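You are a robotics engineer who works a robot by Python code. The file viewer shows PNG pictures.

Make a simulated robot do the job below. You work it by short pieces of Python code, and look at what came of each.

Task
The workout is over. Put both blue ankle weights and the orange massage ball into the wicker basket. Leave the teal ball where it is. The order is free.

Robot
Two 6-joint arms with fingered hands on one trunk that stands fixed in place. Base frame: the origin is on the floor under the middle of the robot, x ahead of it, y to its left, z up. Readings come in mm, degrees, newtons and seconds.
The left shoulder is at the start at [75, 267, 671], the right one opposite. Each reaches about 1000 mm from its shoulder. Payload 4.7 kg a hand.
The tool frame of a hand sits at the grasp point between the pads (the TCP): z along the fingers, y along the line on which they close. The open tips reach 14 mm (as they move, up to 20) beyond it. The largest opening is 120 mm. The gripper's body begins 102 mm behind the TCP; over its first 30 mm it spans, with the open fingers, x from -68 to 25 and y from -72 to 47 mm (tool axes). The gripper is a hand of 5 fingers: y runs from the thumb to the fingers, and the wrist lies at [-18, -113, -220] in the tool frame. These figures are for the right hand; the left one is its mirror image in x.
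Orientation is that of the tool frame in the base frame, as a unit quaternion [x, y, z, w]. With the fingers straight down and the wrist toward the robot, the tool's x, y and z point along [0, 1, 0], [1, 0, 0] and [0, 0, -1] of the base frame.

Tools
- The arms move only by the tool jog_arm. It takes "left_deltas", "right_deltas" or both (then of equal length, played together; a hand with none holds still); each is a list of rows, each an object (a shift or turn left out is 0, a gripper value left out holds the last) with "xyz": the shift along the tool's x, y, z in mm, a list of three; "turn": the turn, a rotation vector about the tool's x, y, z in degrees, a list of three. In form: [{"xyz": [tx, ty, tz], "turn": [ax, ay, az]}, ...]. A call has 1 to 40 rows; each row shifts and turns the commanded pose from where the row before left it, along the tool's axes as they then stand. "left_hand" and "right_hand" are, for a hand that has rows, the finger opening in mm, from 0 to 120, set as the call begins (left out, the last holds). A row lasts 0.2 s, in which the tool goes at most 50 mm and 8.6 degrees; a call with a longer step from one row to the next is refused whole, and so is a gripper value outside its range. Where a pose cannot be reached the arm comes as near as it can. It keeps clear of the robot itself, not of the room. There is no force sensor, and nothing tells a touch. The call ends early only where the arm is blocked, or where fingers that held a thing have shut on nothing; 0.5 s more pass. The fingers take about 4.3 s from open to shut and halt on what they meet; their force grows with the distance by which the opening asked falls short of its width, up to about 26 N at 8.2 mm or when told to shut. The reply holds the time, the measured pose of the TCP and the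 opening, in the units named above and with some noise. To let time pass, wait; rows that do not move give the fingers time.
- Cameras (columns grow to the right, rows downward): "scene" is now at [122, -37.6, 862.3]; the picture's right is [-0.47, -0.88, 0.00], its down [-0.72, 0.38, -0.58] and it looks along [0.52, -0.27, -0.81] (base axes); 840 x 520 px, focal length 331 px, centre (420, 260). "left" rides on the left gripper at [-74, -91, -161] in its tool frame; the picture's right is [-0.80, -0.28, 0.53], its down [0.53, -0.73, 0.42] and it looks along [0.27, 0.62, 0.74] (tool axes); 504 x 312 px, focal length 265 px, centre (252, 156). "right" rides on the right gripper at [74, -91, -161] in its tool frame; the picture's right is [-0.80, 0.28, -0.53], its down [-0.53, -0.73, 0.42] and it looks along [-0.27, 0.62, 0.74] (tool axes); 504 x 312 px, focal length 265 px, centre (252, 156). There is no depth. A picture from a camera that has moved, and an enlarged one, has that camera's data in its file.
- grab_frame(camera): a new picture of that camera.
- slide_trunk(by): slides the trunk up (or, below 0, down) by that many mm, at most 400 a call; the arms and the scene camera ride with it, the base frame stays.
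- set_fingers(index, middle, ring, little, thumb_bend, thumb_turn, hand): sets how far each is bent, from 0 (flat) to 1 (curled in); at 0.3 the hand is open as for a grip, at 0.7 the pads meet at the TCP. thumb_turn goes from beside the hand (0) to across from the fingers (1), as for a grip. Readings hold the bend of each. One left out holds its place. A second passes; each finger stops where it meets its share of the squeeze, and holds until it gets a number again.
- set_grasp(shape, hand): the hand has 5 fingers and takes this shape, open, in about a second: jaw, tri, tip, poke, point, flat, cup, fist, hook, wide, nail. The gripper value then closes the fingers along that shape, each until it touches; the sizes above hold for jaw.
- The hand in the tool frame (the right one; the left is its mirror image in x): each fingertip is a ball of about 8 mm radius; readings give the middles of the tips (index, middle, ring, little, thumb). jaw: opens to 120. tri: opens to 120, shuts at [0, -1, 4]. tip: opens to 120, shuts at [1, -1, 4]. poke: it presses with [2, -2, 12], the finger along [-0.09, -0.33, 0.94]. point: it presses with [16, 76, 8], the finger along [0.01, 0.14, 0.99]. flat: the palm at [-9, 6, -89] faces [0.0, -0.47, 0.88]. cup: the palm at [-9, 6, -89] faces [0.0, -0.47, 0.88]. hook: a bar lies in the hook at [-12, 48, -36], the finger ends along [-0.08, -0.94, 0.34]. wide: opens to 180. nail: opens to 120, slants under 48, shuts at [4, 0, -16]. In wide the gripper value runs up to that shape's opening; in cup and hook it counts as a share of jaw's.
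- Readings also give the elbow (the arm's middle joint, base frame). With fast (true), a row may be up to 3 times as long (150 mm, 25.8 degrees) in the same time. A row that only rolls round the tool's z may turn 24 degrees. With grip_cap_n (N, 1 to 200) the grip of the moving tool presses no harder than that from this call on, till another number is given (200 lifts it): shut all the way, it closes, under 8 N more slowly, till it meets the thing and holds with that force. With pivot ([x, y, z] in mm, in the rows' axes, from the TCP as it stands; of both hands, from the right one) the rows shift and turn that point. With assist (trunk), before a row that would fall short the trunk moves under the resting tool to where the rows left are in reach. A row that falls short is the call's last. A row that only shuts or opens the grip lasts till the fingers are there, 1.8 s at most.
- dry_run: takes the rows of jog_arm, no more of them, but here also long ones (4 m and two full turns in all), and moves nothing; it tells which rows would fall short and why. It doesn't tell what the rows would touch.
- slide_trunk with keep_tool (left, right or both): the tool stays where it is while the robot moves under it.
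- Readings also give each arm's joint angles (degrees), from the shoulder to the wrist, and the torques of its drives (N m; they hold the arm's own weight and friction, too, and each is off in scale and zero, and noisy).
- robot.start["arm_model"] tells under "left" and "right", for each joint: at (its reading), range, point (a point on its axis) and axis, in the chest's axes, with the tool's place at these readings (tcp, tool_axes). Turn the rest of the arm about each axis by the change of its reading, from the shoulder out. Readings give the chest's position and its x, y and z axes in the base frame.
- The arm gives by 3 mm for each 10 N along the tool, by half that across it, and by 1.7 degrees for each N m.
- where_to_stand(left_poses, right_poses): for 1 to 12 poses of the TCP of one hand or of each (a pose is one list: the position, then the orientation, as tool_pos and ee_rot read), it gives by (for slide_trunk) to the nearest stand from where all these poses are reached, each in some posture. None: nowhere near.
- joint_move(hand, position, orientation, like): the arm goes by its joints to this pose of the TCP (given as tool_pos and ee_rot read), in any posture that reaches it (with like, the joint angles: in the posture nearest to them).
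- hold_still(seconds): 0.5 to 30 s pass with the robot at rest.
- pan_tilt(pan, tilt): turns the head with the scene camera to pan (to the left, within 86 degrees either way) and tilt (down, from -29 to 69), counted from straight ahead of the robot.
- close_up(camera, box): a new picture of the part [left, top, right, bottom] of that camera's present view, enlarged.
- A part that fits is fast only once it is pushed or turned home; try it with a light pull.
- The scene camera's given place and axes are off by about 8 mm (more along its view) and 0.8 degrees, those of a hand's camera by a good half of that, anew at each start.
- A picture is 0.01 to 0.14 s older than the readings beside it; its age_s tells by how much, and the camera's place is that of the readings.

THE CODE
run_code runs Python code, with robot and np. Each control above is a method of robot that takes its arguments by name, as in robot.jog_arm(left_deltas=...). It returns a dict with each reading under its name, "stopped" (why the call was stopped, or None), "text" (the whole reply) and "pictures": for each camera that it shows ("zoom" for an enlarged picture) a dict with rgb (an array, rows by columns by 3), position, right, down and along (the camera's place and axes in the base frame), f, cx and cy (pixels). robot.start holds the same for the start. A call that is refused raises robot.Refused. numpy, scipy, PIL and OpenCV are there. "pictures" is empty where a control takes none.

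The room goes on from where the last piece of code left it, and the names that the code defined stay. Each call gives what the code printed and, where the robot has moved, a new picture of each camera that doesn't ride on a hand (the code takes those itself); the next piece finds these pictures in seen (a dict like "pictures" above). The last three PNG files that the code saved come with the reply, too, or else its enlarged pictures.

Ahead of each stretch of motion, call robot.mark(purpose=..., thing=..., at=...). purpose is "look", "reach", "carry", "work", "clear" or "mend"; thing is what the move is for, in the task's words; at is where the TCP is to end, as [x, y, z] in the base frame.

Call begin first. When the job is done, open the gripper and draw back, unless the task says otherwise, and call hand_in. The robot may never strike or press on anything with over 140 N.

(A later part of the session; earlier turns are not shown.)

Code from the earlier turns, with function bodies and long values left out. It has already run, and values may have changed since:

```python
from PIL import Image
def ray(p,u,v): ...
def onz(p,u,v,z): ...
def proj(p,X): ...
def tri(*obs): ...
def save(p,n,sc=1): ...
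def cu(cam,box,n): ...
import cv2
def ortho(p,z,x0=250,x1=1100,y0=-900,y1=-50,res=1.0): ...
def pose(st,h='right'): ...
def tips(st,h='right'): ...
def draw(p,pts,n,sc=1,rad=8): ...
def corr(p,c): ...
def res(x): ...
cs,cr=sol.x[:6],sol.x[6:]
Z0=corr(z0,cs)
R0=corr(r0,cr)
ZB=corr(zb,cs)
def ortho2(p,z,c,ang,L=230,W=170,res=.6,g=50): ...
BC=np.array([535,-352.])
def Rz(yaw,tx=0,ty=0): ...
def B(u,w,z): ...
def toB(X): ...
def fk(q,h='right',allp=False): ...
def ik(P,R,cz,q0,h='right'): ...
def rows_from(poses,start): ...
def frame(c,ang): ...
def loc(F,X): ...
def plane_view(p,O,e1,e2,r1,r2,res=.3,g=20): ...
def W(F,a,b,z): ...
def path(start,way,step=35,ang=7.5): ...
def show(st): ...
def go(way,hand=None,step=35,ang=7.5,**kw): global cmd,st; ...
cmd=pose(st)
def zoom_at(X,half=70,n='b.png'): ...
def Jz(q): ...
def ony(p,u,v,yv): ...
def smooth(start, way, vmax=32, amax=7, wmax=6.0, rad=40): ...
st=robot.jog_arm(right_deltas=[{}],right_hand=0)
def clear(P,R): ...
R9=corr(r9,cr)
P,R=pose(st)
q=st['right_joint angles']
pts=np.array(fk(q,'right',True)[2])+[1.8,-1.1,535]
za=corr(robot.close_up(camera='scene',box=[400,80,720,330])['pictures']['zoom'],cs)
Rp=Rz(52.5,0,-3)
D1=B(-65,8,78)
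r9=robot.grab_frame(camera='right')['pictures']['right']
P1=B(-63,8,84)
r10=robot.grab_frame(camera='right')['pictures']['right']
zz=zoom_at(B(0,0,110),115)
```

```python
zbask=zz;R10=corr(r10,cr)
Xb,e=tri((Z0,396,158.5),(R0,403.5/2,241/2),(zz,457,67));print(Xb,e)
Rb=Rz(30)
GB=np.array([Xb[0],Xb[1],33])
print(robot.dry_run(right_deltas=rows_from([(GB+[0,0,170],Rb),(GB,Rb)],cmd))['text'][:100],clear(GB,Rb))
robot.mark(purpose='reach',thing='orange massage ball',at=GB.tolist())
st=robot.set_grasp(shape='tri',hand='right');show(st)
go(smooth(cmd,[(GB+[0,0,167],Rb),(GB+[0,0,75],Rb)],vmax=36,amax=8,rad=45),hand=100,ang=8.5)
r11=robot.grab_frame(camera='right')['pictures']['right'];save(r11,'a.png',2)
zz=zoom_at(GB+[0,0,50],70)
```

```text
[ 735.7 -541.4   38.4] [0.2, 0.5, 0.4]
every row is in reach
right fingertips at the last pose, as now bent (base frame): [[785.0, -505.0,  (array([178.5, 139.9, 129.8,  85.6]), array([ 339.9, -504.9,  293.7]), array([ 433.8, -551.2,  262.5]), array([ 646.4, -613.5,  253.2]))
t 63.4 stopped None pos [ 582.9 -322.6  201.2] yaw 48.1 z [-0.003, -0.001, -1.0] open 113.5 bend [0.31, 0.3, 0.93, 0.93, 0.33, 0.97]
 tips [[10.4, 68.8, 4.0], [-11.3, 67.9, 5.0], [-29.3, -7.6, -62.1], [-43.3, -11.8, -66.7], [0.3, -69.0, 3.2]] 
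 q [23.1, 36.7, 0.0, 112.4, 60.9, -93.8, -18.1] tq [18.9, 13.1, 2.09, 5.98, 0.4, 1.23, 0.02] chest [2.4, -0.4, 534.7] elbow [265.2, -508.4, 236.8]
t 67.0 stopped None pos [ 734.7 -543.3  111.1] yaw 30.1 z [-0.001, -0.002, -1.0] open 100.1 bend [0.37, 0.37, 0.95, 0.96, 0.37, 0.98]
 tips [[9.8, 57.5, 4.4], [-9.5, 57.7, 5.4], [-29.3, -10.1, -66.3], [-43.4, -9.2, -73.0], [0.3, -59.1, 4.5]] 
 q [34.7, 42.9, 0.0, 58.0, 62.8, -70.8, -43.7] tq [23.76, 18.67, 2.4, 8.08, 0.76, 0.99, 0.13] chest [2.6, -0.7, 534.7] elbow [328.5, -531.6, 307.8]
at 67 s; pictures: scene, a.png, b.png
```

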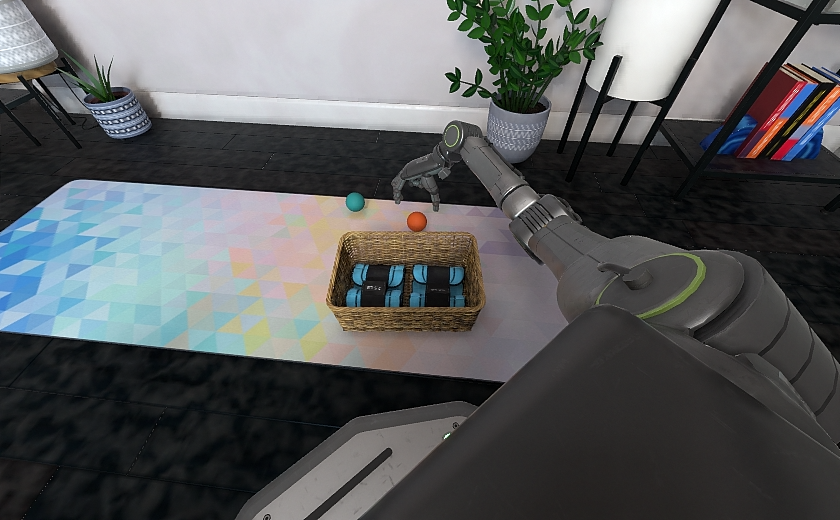

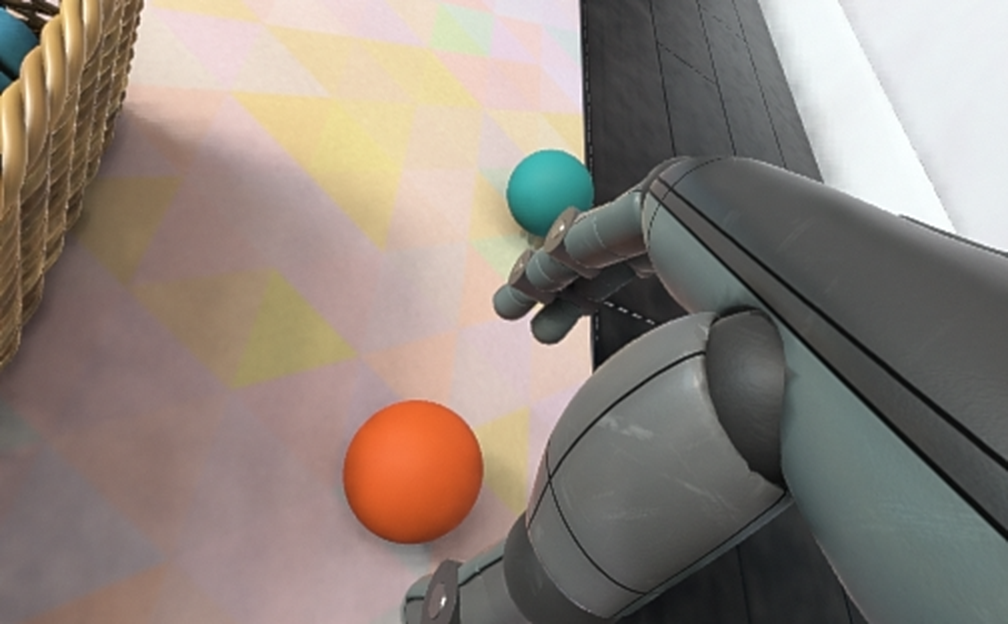

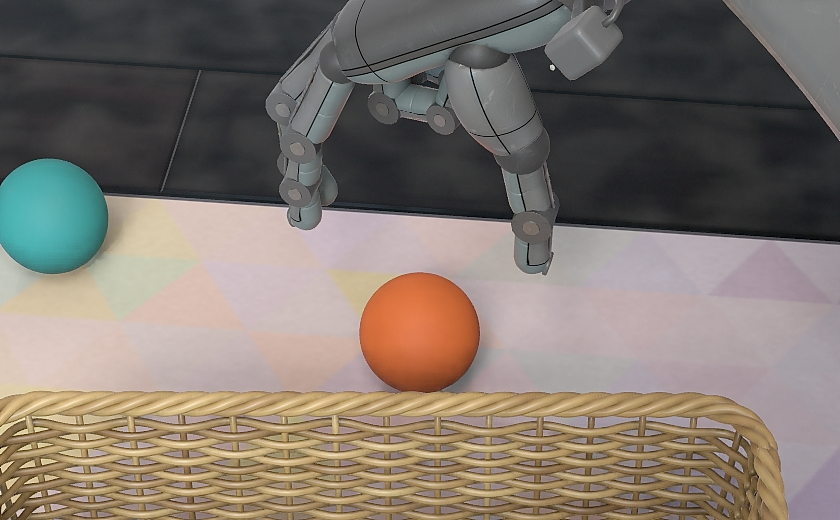

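```python
R11=corr(r11,cr)
Xb,e=tri((zz,419.5,333),(R11,413/2,471/2));print(Xb,e)
assert np.linalg.norm(Xb[:2]-GB[:2])<8
GB=np.array([Xb[0],Xb[1],35])
go(smooth(cmd,[(GB,Rb)],vmax=22,amax=7))
st=robot.jog_arm(right_deltas=[{}],right_hand=0,grip_cap_n=14);show(st)
r12=robot.grab_frame(camera='right')['pictures']['right'];save(r12,'c.png',2)
if 50<st['right_opening']<72:
    robot.mark(purpose='carry',thing='orange massage ball',at=B(2,-3,92).tolist())
    go(smooth(cmd,[(GB+[0,0,185],Rb),(B(2,-3,220),Rz(49)),(B(2,-3,160),Rz(49))],vmax=32,amax=6,rad=45),ang=8.5)
r13=robot.grab_frame(camera='right')['pictures']['right'];save(r13,'a.png',2)
zz=zoom_at(B(0,0,110),80)
```

```text
[ 734.4 -540.9   36.8] [1.1, 1.1]
t 68.5 stopped None pos [ 733.8 -543.3   36. ] yaw 30.1 z [0.002, -0.001, -1.0] open 100.1 bend [0.37, 0.37, 0.95, 0.96, 0.37, 0.98]
 tips [[9.8, 57.5, 4.4], [-9.5, 57.7, 5.4], [-29.3, -10.1, -66.3], [-43.4, -9.2, -73.0], [0.3, -59.1, 4.5]] 
 q [34.7, 39.2, 0.0, 47.5, 63.3, -64.0, -52.7] tq [23.18, 18.07, 2.19, 8.45, 0.85, 0.84, 0.1] chest [2.6, -0.6, 534.7] elbow [335.6, -509.0, 292.0]
t 71.2 stopped None pos [ 733.7 -543.3   35.6] yaw 30.1 z [0.002, -0.001, -1.0] open 56.2 bend [0.51, 0.51, 0.99, 1.0, 0.51, 1.0]
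 tips [[10.4, 35.4, 4.4], [-9.9, 36.5, 4.4], [-28.5, -9.0, -72.4], [-43.2, -8.4, -79.3], [0.3, -38.1, 3.0]] 
 q [34.6, 39.1, 0.0, 47.5, 63.3, -63.9, -52.7] tq [24.23, 18.42, 2.39, 7.79, 0.88, 0.86, 0.0] chest [2.6, -0.6, 534.7] elbow [334.8, -507.9, 294.5]
t 75.9 stopped None pos [ 529.  -352.   162.9] yaw 48.9 z [-0.005, -0.002, -1.0] open 56.0 bend [0.51, 0.52, 1.0, 1.0, 0.52, 1.0]
 tips [[10.4, 35.4, 4.4], [-9.9, 36.5, 5.1], [-30.2, -5.4, -78.3], [-43.7, -5.8, -83.8], [1.4, -39.1, 4.0]] 
 q [13.1, 41.7, 0.0, 116.7, 64.3, -87.0, -20.7] tq [15.4, 14.5, 2.78, 6.17, 0.52, 1.43, 0.01] chest [2.3, -0.5, 534.7] elbow [195.1, -543.9, 233.5]
at 76 s; pictures: scene, c.png, a.png, b.png
```

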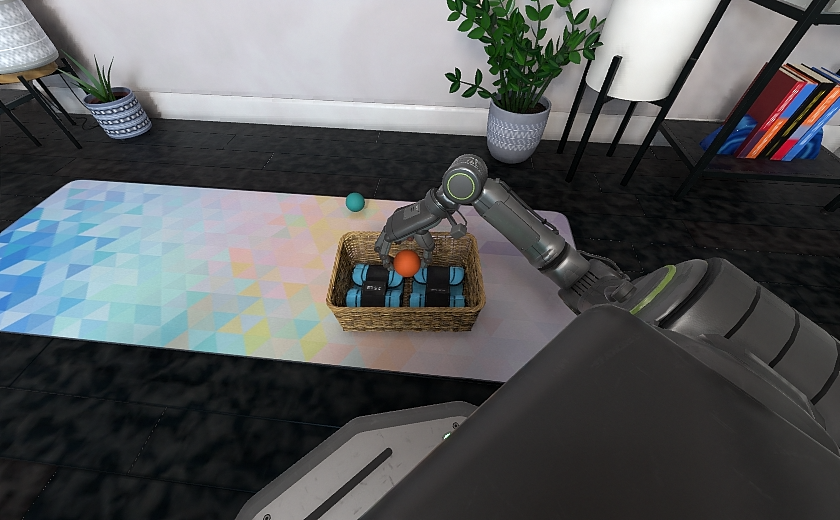

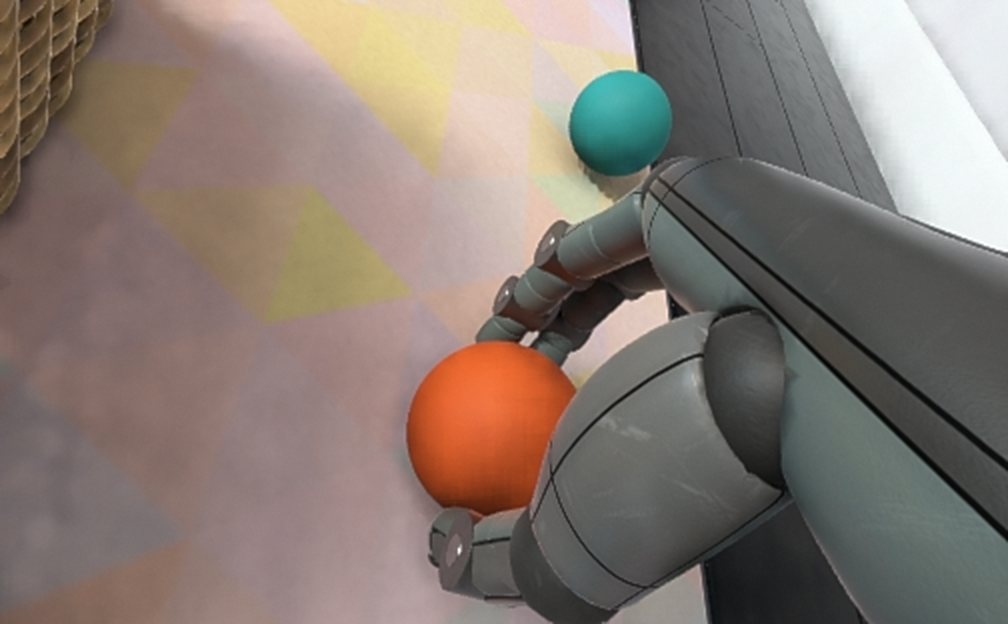

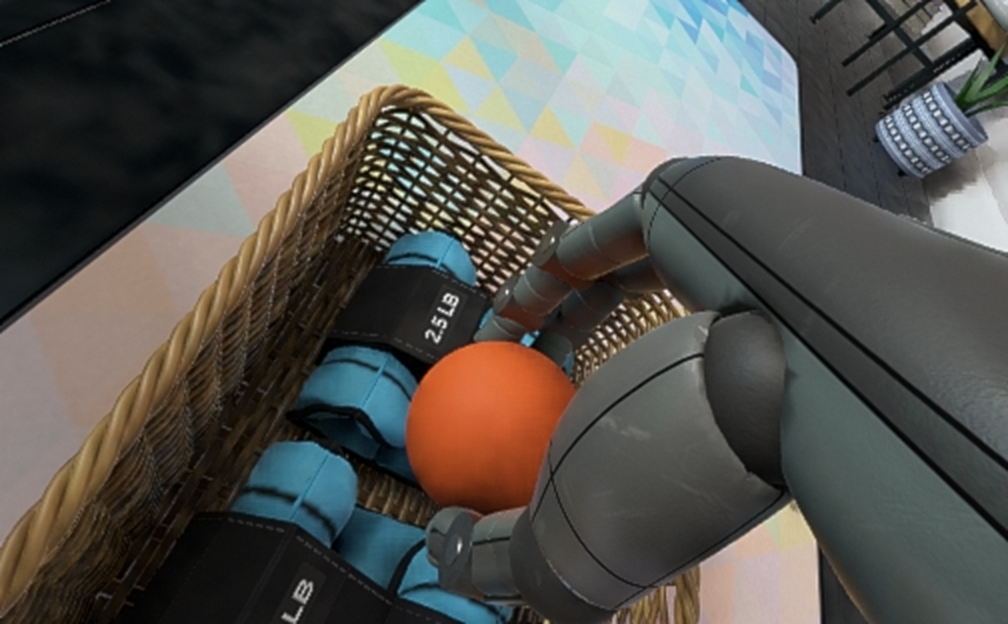

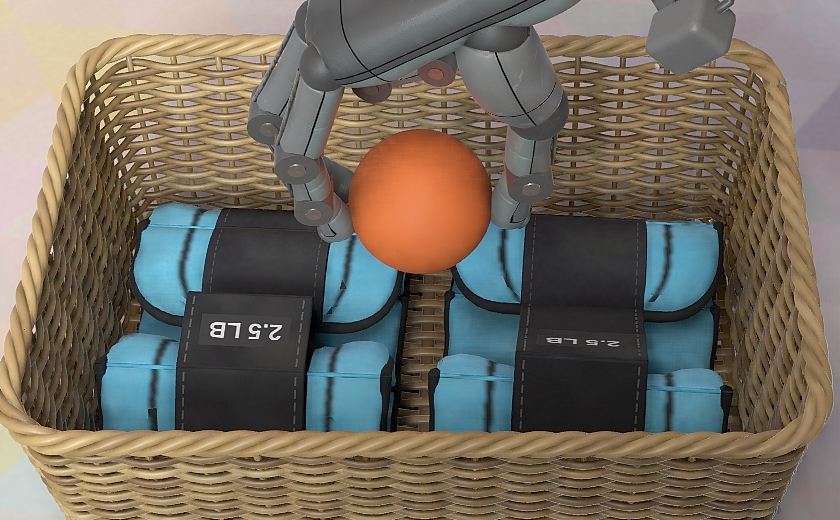

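```python
R13=corr(r13,cr)
for k,obs in {'W1 peak':[(zz,386,373),(R13,365/2,414/2)],'W2 peak':[(zz,433,373),(R13,338/2,446/2)],'W2 far tip':[(zz,520,308),(R13,393/2,593/2)],'W1 far tip':[(zbask,346,304),(R10,345/2,497/2)],'W1 lab':[(zz,311,295),(R10,352/2,477/2)],'ball':[(zz,419.5,201),(R13,494/2,428/2)]}.items():
    X,e=tri(*obs);print(k,toB(X),e)
def curve_tri(pa,ca,pb,cb):
    cb=np.array(cb,float);cbd=np.vstack([np.linspace(cb[i],cb[i+1],15) for i in range(len(cb)-1)]);out=[]
    for a in ca:
        c=[tri((pa,*a),(pb,*b)) for b in cbd];X,e=min(c,key=lambda t:t[1][0]);out.append(np.r_[toB(X),e[0]])
    return np.array(out)
print('W1 far flap',curve_tri(R10,np.array([(335,520),(328,550),(335,575),(360,590),(390,604)])/2,zbask,[(346,304),(375,304),(395,296),(407,280),(413,255),(412,238)]))
print('W2 far flap',curve_tri(R13,np.array([(395,580),(402,560),(414,547),(426,541)])/2,zz,[(520,308),(490,306),(468,297),(456,280),(453,262)]))
print('W1 near flap',curve_tri(R13,np.array([(372,425),(382,441),(398,450)])/2,zz,[(386,373),(391,365),(391,350),(380,342)]))
Image.fromarray(np.hstack([ortho2(p_,60,BC,-130.8,L=100,W=100,res=.4,g=20) for p_ in (zbask,R10,R13)])).save('c.png')
```

```text
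W1 peak [-16.4 -35.6  71.7] [1.3, 1.3]
W2 peak [  6.4 -41.2  80.4] [1.0, 1.0]
W2 far tip [46.3 18.9 52.6] [0.2, 0.2]
W1 far tip [-54.7   8.   48.2] [1.3, 1.3]
W1 lab [-53.8  -1.   83.9] [0.4, 0.4]
ball [  0.7  -4.9 159.3] [0.2, 0.2]
W1 far flap [[-39.5   7.4  50.6   0.3]
 [-24.5  10.   54.5   0.2]
 [-13.2  15.9  66.1   0. ]
 [ -7.5  22.5  94.3   0. ]
 [-10.   46.7  71.6   0. ]]
W2 far flap [[41.2 16.5 55.9  0. ]
 [32.6 15.4 57.9  0.1]
 [24.6 19.3 57.1  0.1]
 [19.1 25.  55.   0.1]]
W1 near flap [[-13.4 -29.7  73.9   0. ]
 [-14.9 -18.2  57.9   0. ]
 [-17.6  -6.5  50.4   0. ]]
at 76 s; pictures: c.png
```

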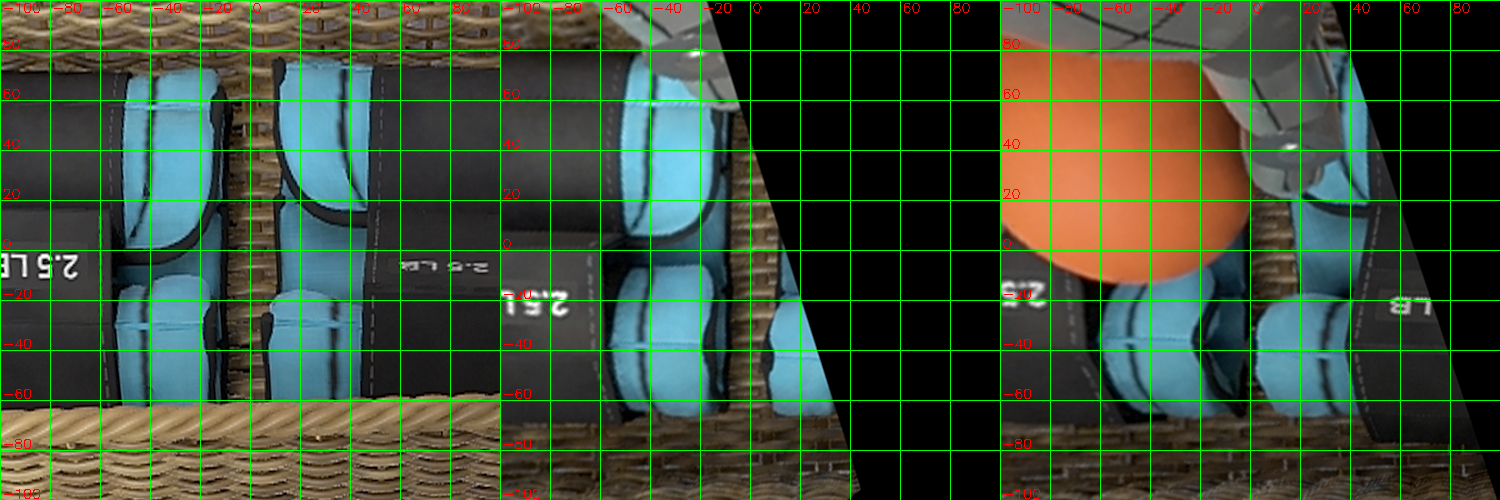

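```python
DB=B(7,6,81);Rq=Rz(49)
robot.mark(purpose='carry',thing='orange massage ball',at=DB.tolist())
go(smooth(cmd,[(DB,Rq)],vmax=18,amax=5))
END=B(20,20,290)
robot.mark(purpose='clear',thing='orange massage ball',at=END.tolist())
st=robot.jog_arm(right_deltas=[{}],right_hand=78);show(st)
r14=robot.grab_frame(camera='right')['pictures']['right'];save(r14,'c.png',2)
go(smooth(cmd,[(DB+[0,0,90],Rq),(END,Rq)],vmax=32,amax=7),hand=100)
r15=robot.grab_frame(camera='right')['pictures']['right'];save(r15,'a.png',2)
zz=zoom_at(B(0,30,100),115)
```

```text
t 78.2 stopped None pos [ 536.3 -359.    84. ] yaw 49.0 z [0.002, -0.005, -1.0] open 55.8 bend [0.51, 0.51, 1.0, 1.0, 0.52, 1.0]
 tips [[10.4, 35.4, 4.4], [-10.1, 36.6, 4.3], [-30.2, -5.4, -78.3], [-43.7, -5.8, -83.8], [1.5, -37.6, 1.9]] 
 q [9.0, 36.0, 0.0, 108.8, 59.4, -82.0, -31.7] tq [12.77, 14.64, 2.33, 5.52, -0.23, 0.34, -0.03] chest [2.1, -0.3, 534.7] elbow [169.3, -513.0, 198.6]
t 80.1 stopped None pos [ 535.  -360.    85.3] yaw 49.0 z [0.005, -0.004, -1.0] open 81.1 bend [0.42, 0.42, 0.95, 0.96, 0.43, 0.99]
 tips [[10.5, 50.0, 3.4], [-10.1, 50.7, 5.0], [-28.9, -10.0, -66.2], [-42.5, -8.9, -73.4], [-0.5, -49.6, 3.4]] 
 q [9.1, 36.0, 0.0, 108.7, 59.3, -81.9, -31.7] tq [11.99, 14.46, 2.41, 5.69, 0.12, -0.12, -0.09] chest [2.1, -0.4, 534.7] elbow [170.1, -515.8, 197.9]
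t 83.6 stopped None pos [ 534.9 -380.7  292.9] yaw 48.9 z [0.001, -0.003, -1.0] open 101.3 bend [0.36, 0.36, 0.95, 0.96, 0.37, 0.98]
 tips [[10.1, 58.2, 5.2], [-9.4, 59.5, 4.2], [-28.9, -10.0, -66.2], [-43.0, -10.2, -74.5], [0.4, -58.5, 4.0]] 
 q [22.5, 57.9, 0.0, 118.7, 80.3, -87.1, -10.5] tq [17.19, 17.86, 2.26, 2.87, 0.21, 1.29, 0.13] chest [2.3, -0.6, 534.7] elbow [231.9, -617.1, 346.2]
at 84 s; pictures: scene, c.png, a.png, b.png
```

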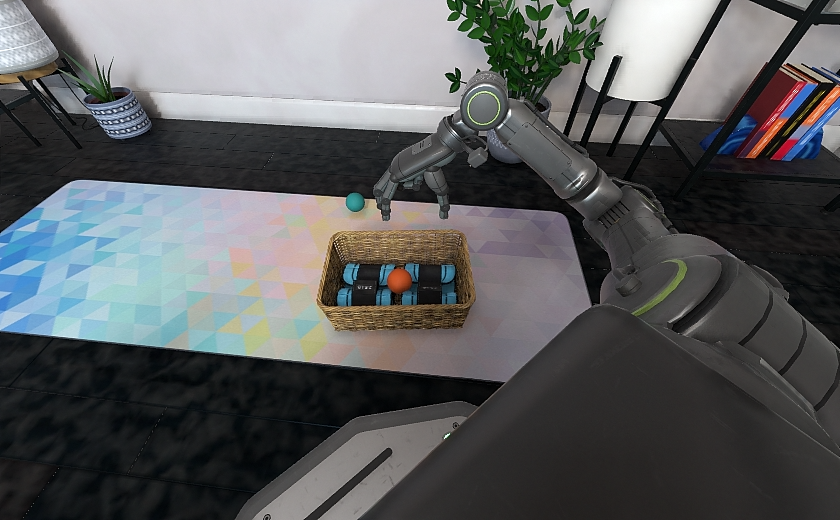

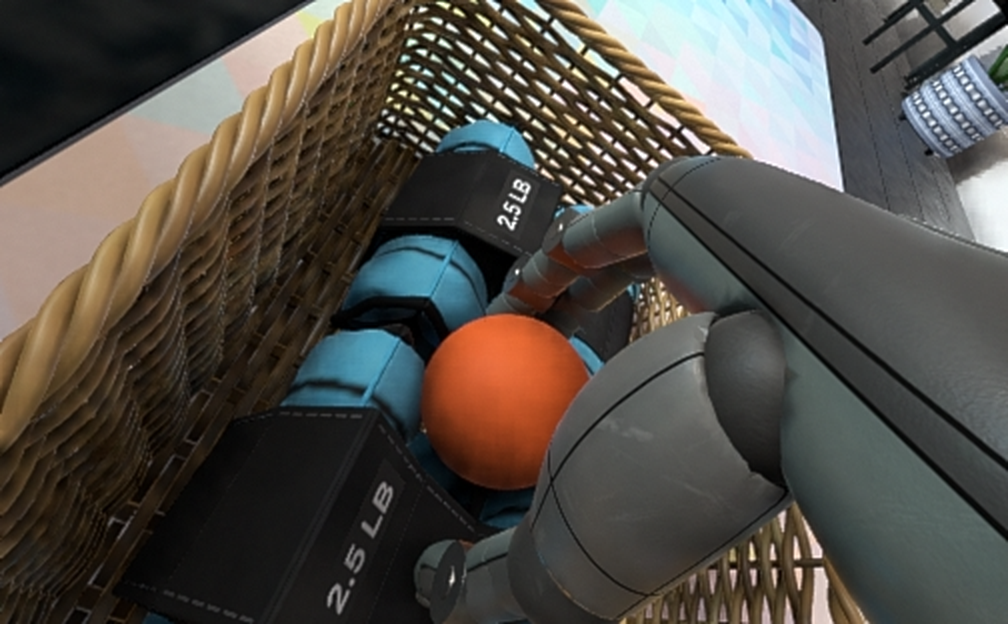

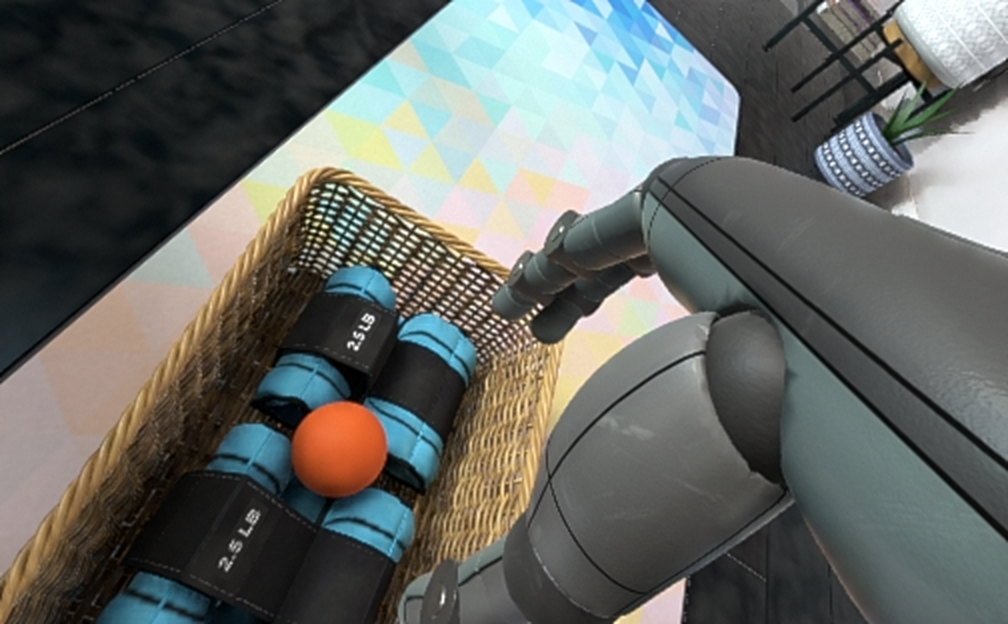

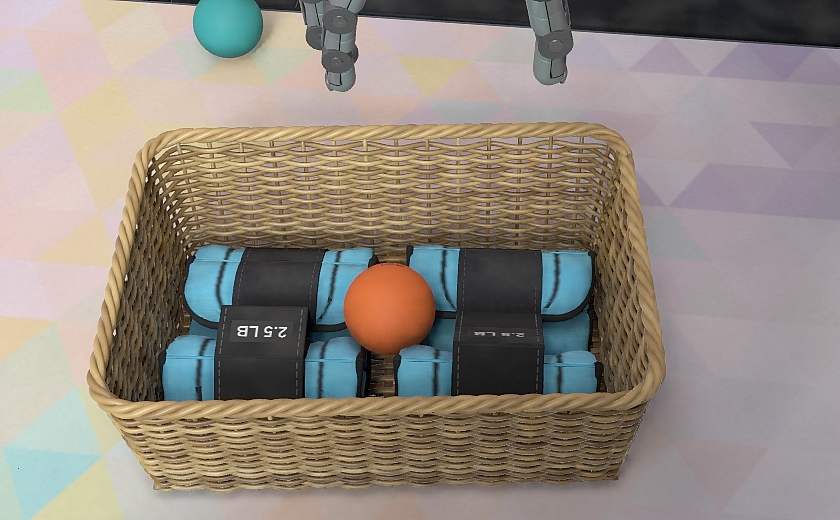

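```python
za=zz;R15=corr(r15,cr)
print('ball',toB(tri((za,390,309),(R15,339/2,449/2))[0]))
print('teal now',onz(za,228,24,37.5),'start',onz(Z0,239,81.5,37.5))
st=robot.hold_still(seconds=1.5)
zz=zoom_at(B(0,30,100),115)
print(za['cx'],zz['cx'],za['cy'],zz['cy'])
g=lambda p,b: cv2.cvtColor(p['rgb'][b[1]:b[3],b[0]:b[2]],cv2.COLOR_RGB2GRAY).astype(np.float32)
for n,b in dict(basket=(90,120,670,490),ball=(335,255,445,365),teal=(180,0,280,70)).items(): print(n,cv2.phaseCorrelate(g(za,b),g(zz,b)))
Image.fromarray(np.hstack([ortho2(ZB,130,BC,-130.8),ortho2(zz,130,BC,-130.8)])).save('c.png')
```

```text
ball [-20.2   6.3  76.4]
teal now [ 938.8 -437.9   37.5] start [ 941.5 -439.7   37.5]
463.6 463.6 232.7 232.7
basket ((0.013574102893983309, 0.5065245678948145), 0.9902970712958442)
ball ((-0.01571397408541486, 0.030095443850633785), 1.0003261149591869)
teal ((-0.016931992622104985, -0.012921811639749592), 0.9873890374766455)
at 85 s; pictures: scene, b.png, c.png
```

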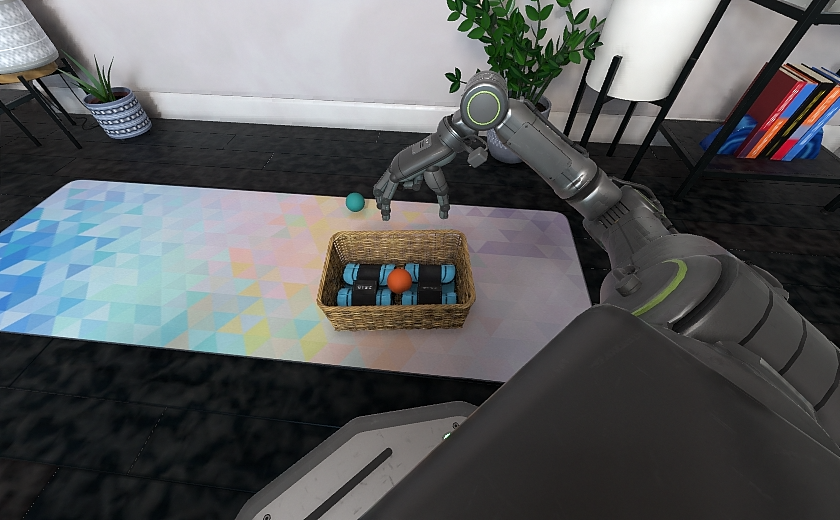

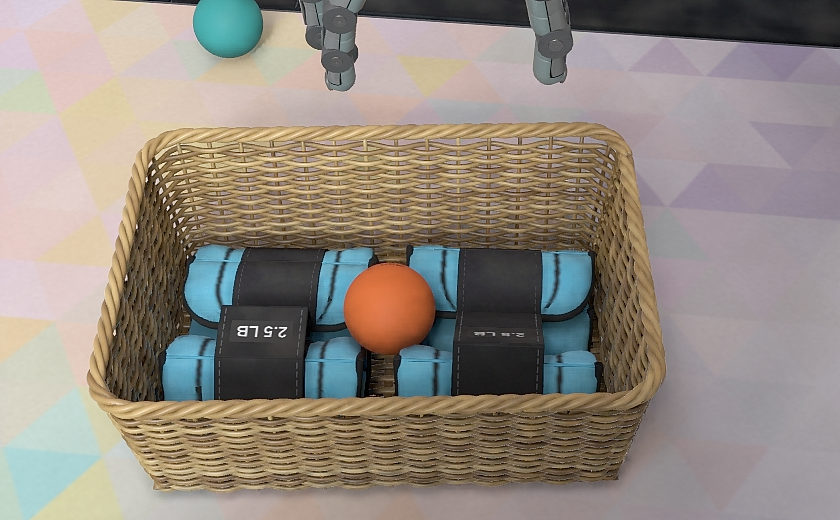

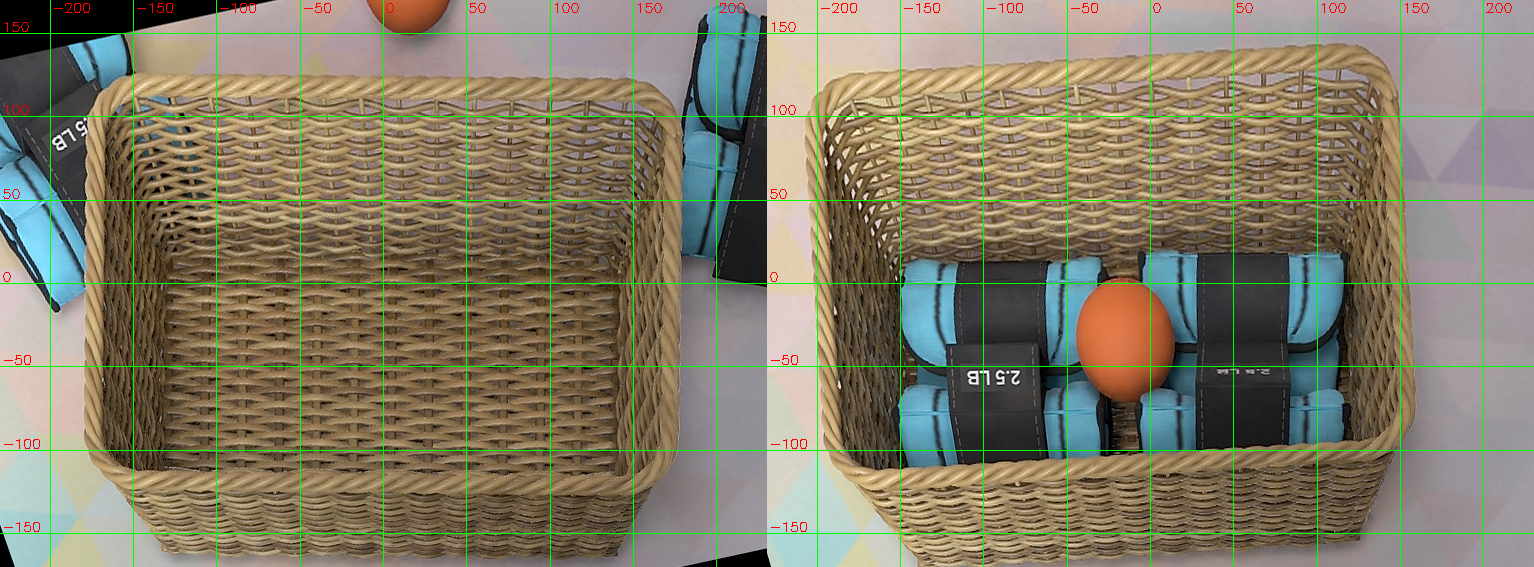

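Request:
hand_in()

```text
Handed in.
```

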